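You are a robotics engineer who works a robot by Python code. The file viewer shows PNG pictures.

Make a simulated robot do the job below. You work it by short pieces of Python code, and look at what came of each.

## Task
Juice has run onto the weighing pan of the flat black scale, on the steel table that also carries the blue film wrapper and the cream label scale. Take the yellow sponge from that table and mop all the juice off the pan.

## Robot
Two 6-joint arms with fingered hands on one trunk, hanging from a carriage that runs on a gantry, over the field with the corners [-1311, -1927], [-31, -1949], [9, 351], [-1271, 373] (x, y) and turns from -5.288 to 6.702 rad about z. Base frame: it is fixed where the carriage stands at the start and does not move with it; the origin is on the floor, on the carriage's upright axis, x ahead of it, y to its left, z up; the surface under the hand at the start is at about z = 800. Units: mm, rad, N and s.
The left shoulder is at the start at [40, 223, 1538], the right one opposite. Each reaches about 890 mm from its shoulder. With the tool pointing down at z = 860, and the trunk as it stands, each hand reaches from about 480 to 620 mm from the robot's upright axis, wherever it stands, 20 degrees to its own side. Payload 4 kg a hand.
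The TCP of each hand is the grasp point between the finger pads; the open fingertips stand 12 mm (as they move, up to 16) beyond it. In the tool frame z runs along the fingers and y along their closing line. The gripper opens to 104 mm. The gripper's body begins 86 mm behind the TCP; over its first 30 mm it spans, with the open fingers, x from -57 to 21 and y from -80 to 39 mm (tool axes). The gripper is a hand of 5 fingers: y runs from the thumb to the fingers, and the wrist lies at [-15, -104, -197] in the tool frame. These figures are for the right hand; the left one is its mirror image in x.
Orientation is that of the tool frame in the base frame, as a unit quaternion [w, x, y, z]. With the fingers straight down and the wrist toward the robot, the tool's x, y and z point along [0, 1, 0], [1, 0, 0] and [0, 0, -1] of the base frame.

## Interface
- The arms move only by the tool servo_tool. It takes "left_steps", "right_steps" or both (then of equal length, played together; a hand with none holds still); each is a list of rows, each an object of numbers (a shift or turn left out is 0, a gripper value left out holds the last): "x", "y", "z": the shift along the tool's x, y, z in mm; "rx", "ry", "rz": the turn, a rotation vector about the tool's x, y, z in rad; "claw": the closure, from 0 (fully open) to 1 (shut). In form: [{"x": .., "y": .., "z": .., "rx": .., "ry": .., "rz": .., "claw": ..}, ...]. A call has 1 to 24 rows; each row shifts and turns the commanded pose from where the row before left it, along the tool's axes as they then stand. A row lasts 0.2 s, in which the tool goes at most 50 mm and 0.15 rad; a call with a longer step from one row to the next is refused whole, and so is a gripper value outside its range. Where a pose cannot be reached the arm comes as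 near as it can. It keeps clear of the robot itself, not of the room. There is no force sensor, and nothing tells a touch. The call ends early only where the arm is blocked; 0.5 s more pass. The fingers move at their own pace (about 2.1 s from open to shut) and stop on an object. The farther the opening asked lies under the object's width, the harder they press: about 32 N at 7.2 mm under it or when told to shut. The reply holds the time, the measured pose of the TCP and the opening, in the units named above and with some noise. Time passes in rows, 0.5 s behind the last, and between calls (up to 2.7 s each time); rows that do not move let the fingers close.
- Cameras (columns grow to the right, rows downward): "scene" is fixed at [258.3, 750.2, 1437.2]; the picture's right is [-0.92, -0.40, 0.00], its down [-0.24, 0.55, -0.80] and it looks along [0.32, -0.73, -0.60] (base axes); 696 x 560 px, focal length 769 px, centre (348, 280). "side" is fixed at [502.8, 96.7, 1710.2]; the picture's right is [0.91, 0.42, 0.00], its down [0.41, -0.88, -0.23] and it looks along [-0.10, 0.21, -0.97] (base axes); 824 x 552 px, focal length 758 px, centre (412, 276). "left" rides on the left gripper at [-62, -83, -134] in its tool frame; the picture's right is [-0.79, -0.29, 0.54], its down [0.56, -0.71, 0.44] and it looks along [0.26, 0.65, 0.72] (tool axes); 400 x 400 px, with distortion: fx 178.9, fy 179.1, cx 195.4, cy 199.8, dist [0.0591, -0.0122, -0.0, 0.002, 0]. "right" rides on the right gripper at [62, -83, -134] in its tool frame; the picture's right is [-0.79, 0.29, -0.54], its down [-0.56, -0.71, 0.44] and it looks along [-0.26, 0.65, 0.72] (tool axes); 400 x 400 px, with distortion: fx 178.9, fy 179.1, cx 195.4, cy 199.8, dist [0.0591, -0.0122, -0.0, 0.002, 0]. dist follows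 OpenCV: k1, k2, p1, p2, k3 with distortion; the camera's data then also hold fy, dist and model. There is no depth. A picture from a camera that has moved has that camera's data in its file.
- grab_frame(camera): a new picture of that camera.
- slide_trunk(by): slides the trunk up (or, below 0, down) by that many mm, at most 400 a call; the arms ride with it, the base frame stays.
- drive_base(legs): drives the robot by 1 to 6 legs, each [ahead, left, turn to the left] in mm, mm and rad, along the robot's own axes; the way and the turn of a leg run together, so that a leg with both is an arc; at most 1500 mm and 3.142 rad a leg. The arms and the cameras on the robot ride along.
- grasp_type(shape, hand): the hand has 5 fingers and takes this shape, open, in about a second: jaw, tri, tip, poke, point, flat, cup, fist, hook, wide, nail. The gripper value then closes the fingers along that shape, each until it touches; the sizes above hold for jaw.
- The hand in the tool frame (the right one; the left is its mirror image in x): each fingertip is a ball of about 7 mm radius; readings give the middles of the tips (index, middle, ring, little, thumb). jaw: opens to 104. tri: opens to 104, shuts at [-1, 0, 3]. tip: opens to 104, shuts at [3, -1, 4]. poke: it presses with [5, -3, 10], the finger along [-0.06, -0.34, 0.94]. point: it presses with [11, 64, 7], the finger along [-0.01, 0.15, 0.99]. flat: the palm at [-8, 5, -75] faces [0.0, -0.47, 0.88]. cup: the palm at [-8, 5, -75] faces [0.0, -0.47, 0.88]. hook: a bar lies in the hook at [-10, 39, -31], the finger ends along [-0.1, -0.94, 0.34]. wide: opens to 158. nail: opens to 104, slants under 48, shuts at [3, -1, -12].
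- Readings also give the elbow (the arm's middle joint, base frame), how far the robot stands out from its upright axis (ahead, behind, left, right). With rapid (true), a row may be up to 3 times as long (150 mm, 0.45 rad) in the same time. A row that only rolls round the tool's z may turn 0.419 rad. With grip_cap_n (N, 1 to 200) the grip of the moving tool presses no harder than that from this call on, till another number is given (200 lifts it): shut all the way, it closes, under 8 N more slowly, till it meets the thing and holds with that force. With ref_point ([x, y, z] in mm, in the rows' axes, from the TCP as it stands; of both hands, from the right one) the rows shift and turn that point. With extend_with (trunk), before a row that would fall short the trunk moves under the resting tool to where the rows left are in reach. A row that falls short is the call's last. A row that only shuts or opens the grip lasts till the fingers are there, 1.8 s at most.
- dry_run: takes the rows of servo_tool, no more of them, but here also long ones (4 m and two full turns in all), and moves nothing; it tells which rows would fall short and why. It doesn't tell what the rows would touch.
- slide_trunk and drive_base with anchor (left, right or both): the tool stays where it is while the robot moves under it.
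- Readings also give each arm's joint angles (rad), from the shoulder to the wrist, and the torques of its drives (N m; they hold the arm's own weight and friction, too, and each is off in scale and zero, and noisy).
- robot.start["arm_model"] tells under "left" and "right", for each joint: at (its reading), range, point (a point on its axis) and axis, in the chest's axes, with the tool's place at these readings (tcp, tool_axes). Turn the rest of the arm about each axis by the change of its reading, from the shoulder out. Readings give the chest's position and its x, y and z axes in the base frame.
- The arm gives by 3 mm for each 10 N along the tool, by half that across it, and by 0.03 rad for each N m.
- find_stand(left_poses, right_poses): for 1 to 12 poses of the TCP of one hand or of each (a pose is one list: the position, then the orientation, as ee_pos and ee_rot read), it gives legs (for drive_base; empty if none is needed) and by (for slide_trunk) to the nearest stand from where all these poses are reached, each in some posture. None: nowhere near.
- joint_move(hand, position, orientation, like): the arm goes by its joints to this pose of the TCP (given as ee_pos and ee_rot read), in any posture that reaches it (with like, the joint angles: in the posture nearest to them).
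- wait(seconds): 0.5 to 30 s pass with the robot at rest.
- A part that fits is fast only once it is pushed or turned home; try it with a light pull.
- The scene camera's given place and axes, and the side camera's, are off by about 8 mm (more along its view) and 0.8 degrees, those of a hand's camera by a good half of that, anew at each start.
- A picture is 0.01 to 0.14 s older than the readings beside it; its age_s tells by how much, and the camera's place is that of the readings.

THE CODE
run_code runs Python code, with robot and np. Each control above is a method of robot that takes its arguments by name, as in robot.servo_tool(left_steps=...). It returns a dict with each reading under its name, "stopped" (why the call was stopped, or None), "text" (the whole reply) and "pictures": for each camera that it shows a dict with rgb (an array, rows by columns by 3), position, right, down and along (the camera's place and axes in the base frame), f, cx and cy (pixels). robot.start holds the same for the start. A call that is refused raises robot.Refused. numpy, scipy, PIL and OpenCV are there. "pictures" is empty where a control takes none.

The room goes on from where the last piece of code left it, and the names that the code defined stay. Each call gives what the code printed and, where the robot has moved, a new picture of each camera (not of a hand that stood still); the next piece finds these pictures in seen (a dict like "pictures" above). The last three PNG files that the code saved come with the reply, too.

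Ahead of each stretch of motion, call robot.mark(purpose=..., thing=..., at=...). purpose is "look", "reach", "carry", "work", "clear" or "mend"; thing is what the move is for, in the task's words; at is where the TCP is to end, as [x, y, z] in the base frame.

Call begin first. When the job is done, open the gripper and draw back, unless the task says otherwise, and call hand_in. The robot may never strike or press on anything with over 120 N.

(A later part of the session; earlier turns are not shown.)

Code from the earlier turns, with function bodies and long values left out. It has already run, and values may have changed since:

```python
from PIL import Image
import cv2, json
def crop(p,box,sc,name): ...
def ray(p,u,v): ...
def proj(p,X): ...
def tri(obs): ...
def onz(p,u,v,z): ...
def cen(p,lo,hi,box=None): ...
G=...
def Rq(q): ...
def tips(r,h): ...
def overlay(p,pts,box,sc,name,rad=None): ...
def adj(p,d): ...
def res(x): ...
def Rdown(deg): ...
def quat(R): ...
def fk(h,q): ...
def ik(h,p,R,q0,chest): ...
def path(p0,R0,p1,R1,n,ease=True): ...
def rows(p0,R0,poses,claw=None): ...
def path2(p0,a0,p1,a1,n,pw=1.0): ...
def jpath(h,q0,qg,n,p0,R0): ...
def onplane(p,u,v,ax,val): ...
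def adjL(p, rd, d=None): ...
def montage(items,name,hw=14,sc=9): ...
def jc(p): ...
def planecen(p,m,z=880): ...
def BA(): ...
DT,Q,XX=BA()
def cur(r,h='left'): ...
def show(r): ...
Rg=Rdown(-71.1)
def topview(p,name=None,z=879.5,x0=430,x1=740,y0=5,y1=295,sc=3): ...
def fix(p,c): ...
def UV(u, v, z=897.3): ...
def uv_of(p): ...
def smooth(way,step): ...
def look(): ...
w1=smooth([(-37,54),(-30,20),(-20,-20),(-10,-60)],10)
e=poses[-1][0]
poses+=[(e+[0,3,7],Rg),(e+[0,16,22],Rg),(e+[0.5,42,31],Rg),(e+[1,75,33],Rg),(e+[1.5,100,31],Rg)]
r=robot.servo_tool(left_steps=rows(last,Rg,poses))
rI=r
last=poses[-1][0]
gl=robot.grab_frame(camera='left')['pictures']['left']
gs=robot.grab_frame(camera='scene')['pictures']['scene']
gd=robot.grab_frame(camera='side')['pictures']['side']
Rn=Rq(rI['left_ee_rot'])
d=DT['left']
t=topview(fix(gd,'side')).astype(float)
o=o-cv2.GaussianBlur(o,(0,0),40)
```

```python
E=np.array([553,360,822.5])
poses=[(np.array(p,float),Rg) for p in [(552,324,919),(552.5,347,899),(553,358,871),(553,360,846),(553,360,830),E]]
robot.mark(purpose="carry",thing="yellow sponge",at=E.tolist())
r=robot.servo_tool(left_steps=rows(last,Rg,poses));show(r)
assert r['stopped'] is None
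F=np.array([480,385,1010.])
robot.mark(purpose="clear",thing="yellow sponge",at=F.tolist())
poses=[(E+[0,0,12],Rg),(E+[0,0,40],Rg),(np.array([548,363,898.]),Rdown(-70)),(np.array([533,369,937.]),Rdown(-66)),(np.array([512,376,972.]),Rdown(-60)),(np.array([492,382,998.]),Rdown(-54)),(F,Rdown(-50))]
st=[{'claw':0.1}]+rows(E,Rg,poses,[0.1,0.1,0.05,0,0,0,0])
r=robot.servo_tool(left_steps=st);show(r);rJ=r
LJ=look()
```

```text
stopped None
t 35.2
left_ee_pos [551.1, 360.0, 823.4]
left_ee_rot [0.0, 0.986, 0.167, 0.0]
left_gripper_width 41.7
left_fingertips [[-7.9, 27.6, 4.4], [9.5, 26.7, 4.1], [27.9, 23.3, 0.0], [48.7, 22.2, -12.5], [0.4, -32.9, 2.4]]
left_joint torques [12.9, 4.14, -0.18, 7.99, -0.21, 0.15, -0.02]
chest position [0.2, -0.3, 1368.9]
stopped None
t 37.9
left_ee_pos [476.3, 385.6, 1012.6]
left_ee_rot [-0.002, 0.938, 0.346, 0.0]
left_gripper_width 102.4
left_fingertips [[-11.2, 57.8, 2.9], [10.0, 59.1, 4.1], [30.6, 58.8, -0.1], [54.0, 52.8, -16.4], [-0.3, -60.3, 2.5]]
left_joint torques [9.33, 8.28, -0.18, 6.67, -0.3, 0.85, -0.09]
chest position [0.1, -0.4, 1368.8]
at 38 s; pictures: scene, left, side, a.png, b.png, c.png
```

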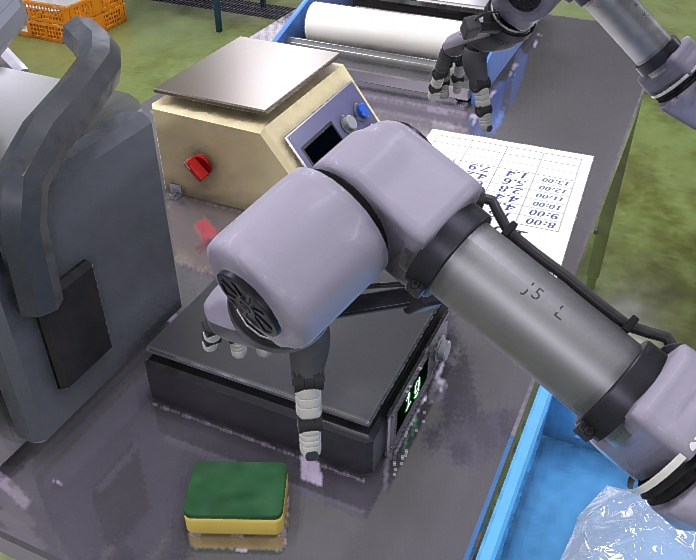

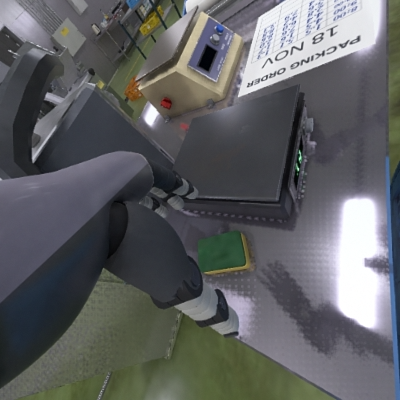

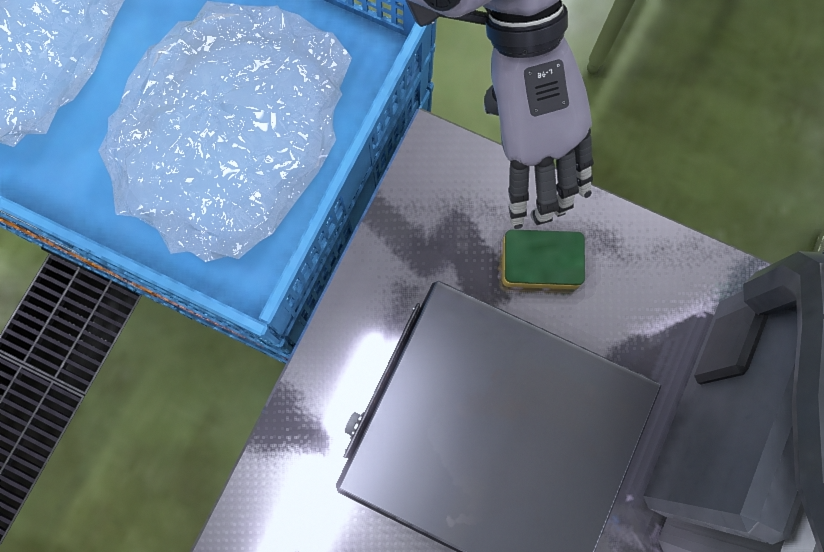

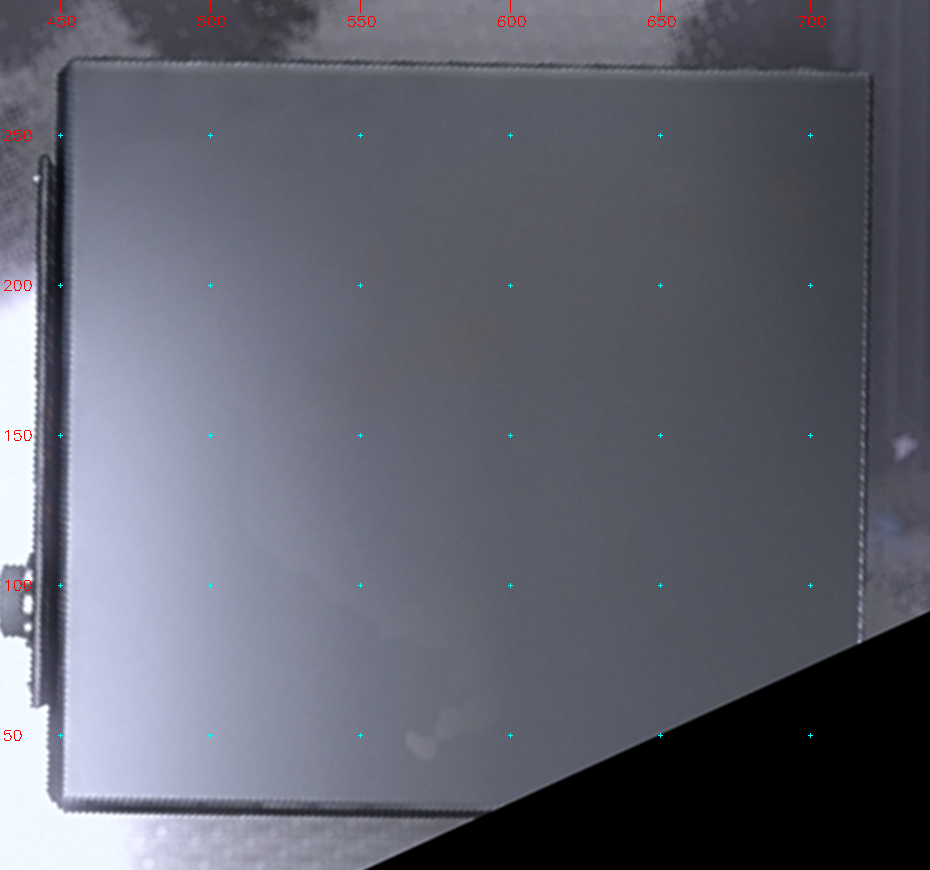

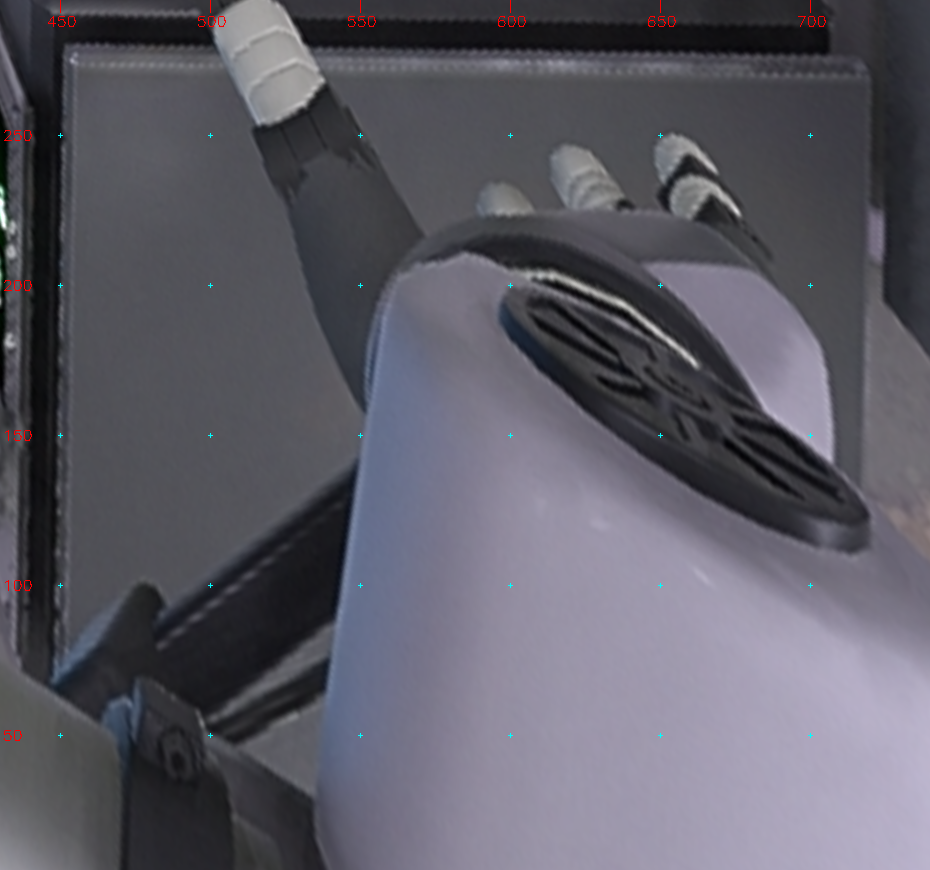

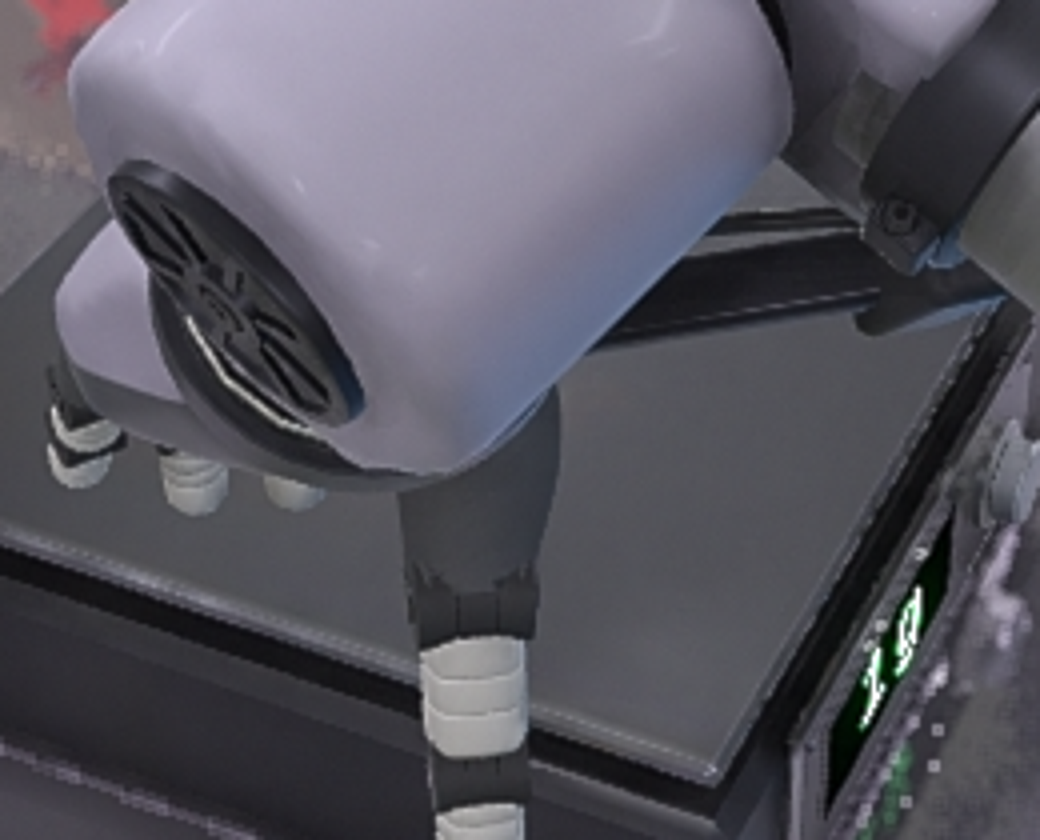

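```python
robot.wait(seconds=3)
gl=robot.grab_frame(camera='left')['pictures']['left'];gd=robot.grab_frame(camera='side')['pictures']['side']
crop(gl,(150,60,340,290),5,'a.png');crop(gd,(300,200,700,552),3,'b.png')
h=cv2.cvtColor(gd['rgb'],cv2.COLOR_RGB2HSV);m=cv2.inRange(h,(5,70,110),(20,255,255));m[:295]=0;m[:,:300]=0;m[:,700:]=0
print('orange pixels on and round the pan',int((m>0).sum()))
print('sponge now/start (px)',cen(gd,(50,80,40),(85,255,255),(490,220,600,300))[0],G['side'][0])
```

```text
orange pixels on and round the pan 0
sponge now/start (px) [544.59077232 256.83475426] [546.07743691 259.07125186]
at 41 s; pictures: scene, side, a.png, b.png
```

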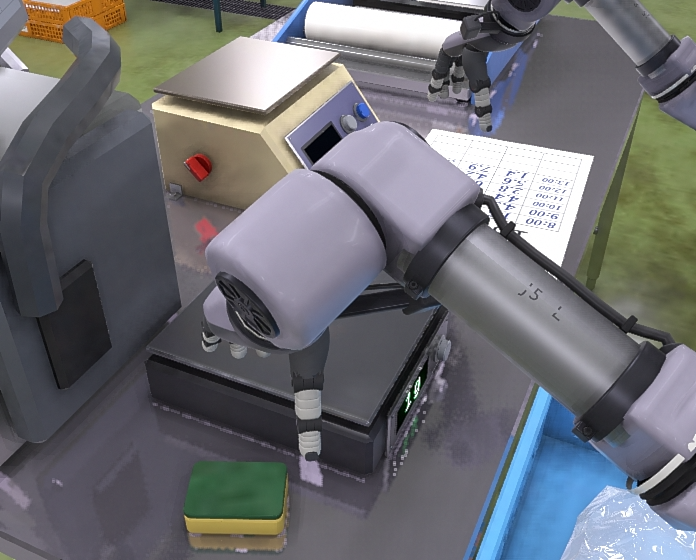

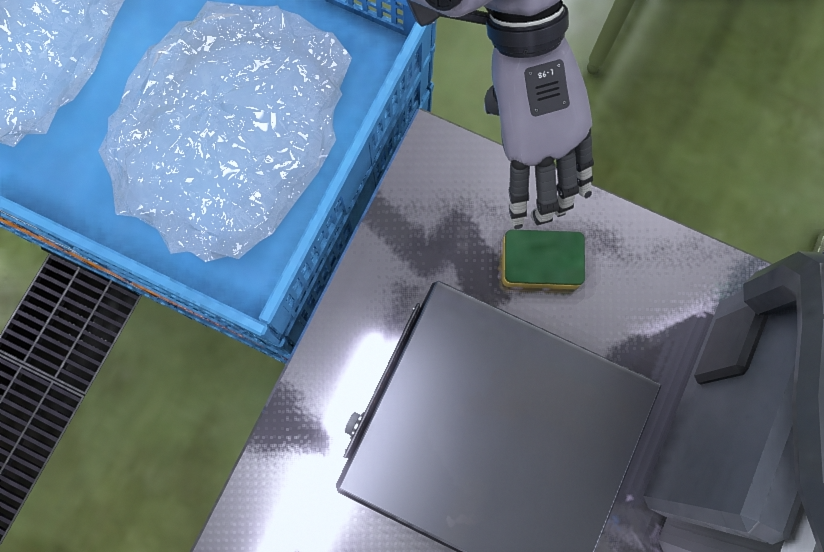

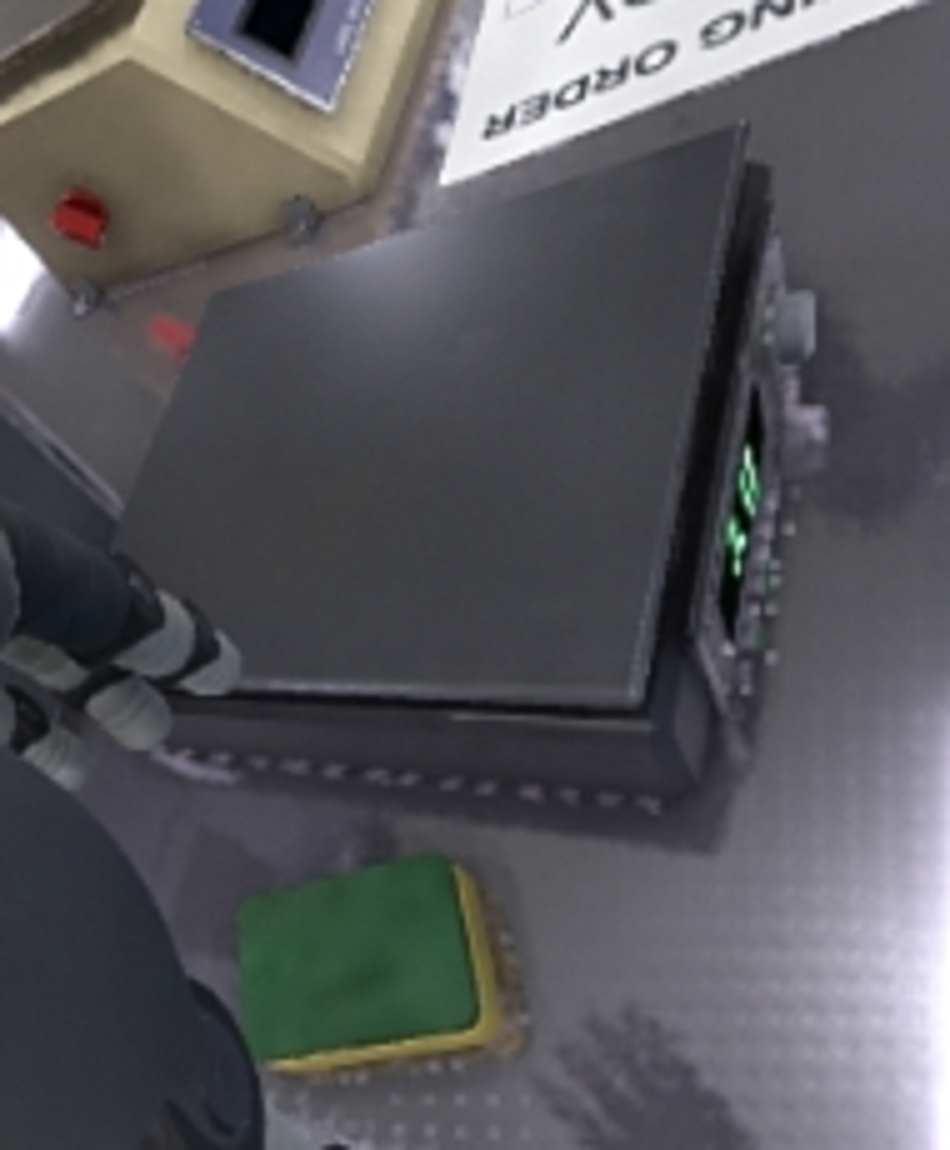

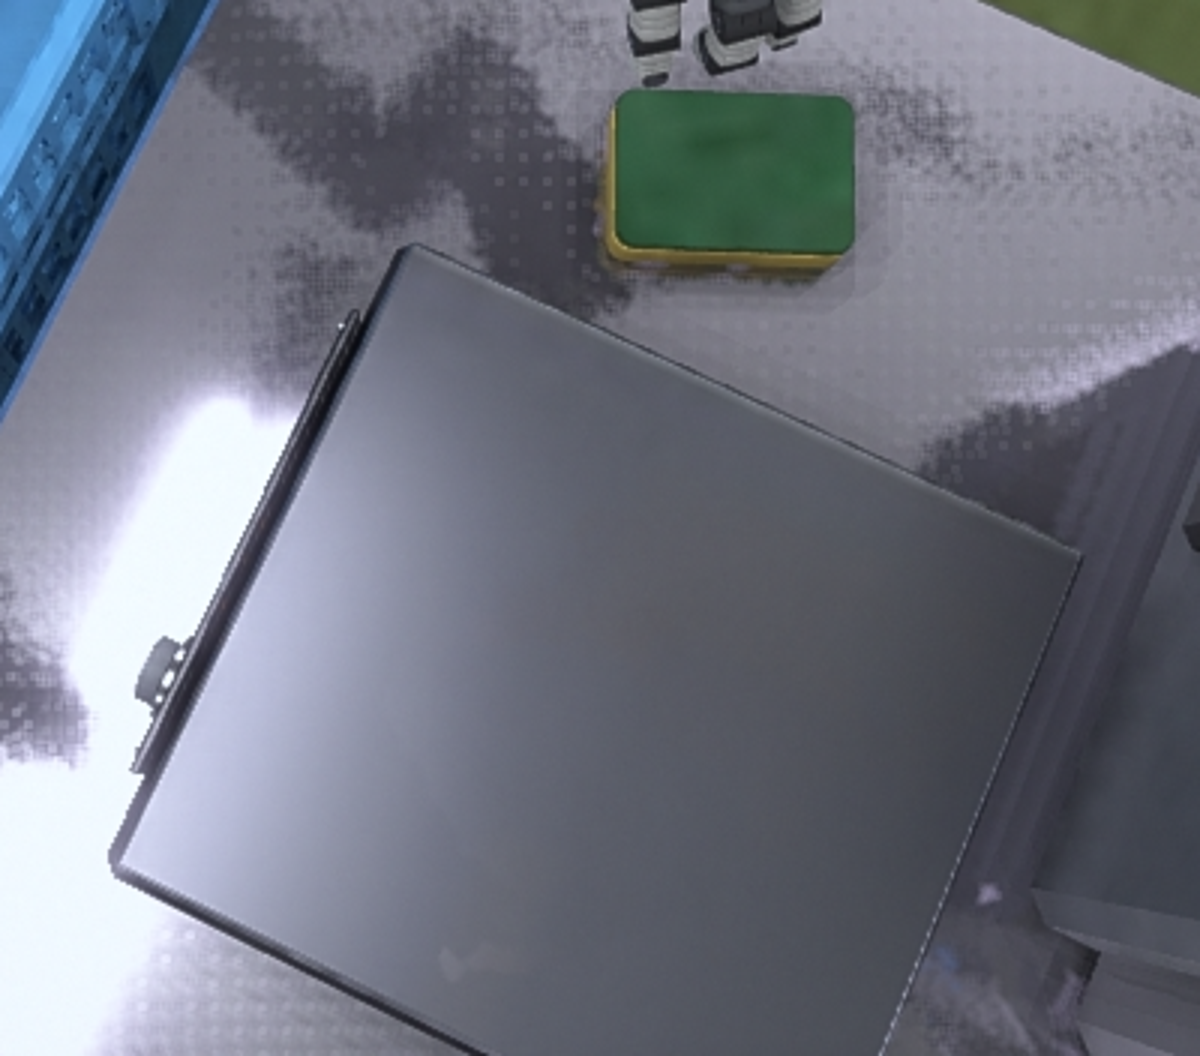

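Request:
hand_in()

```text
Handed in.
```

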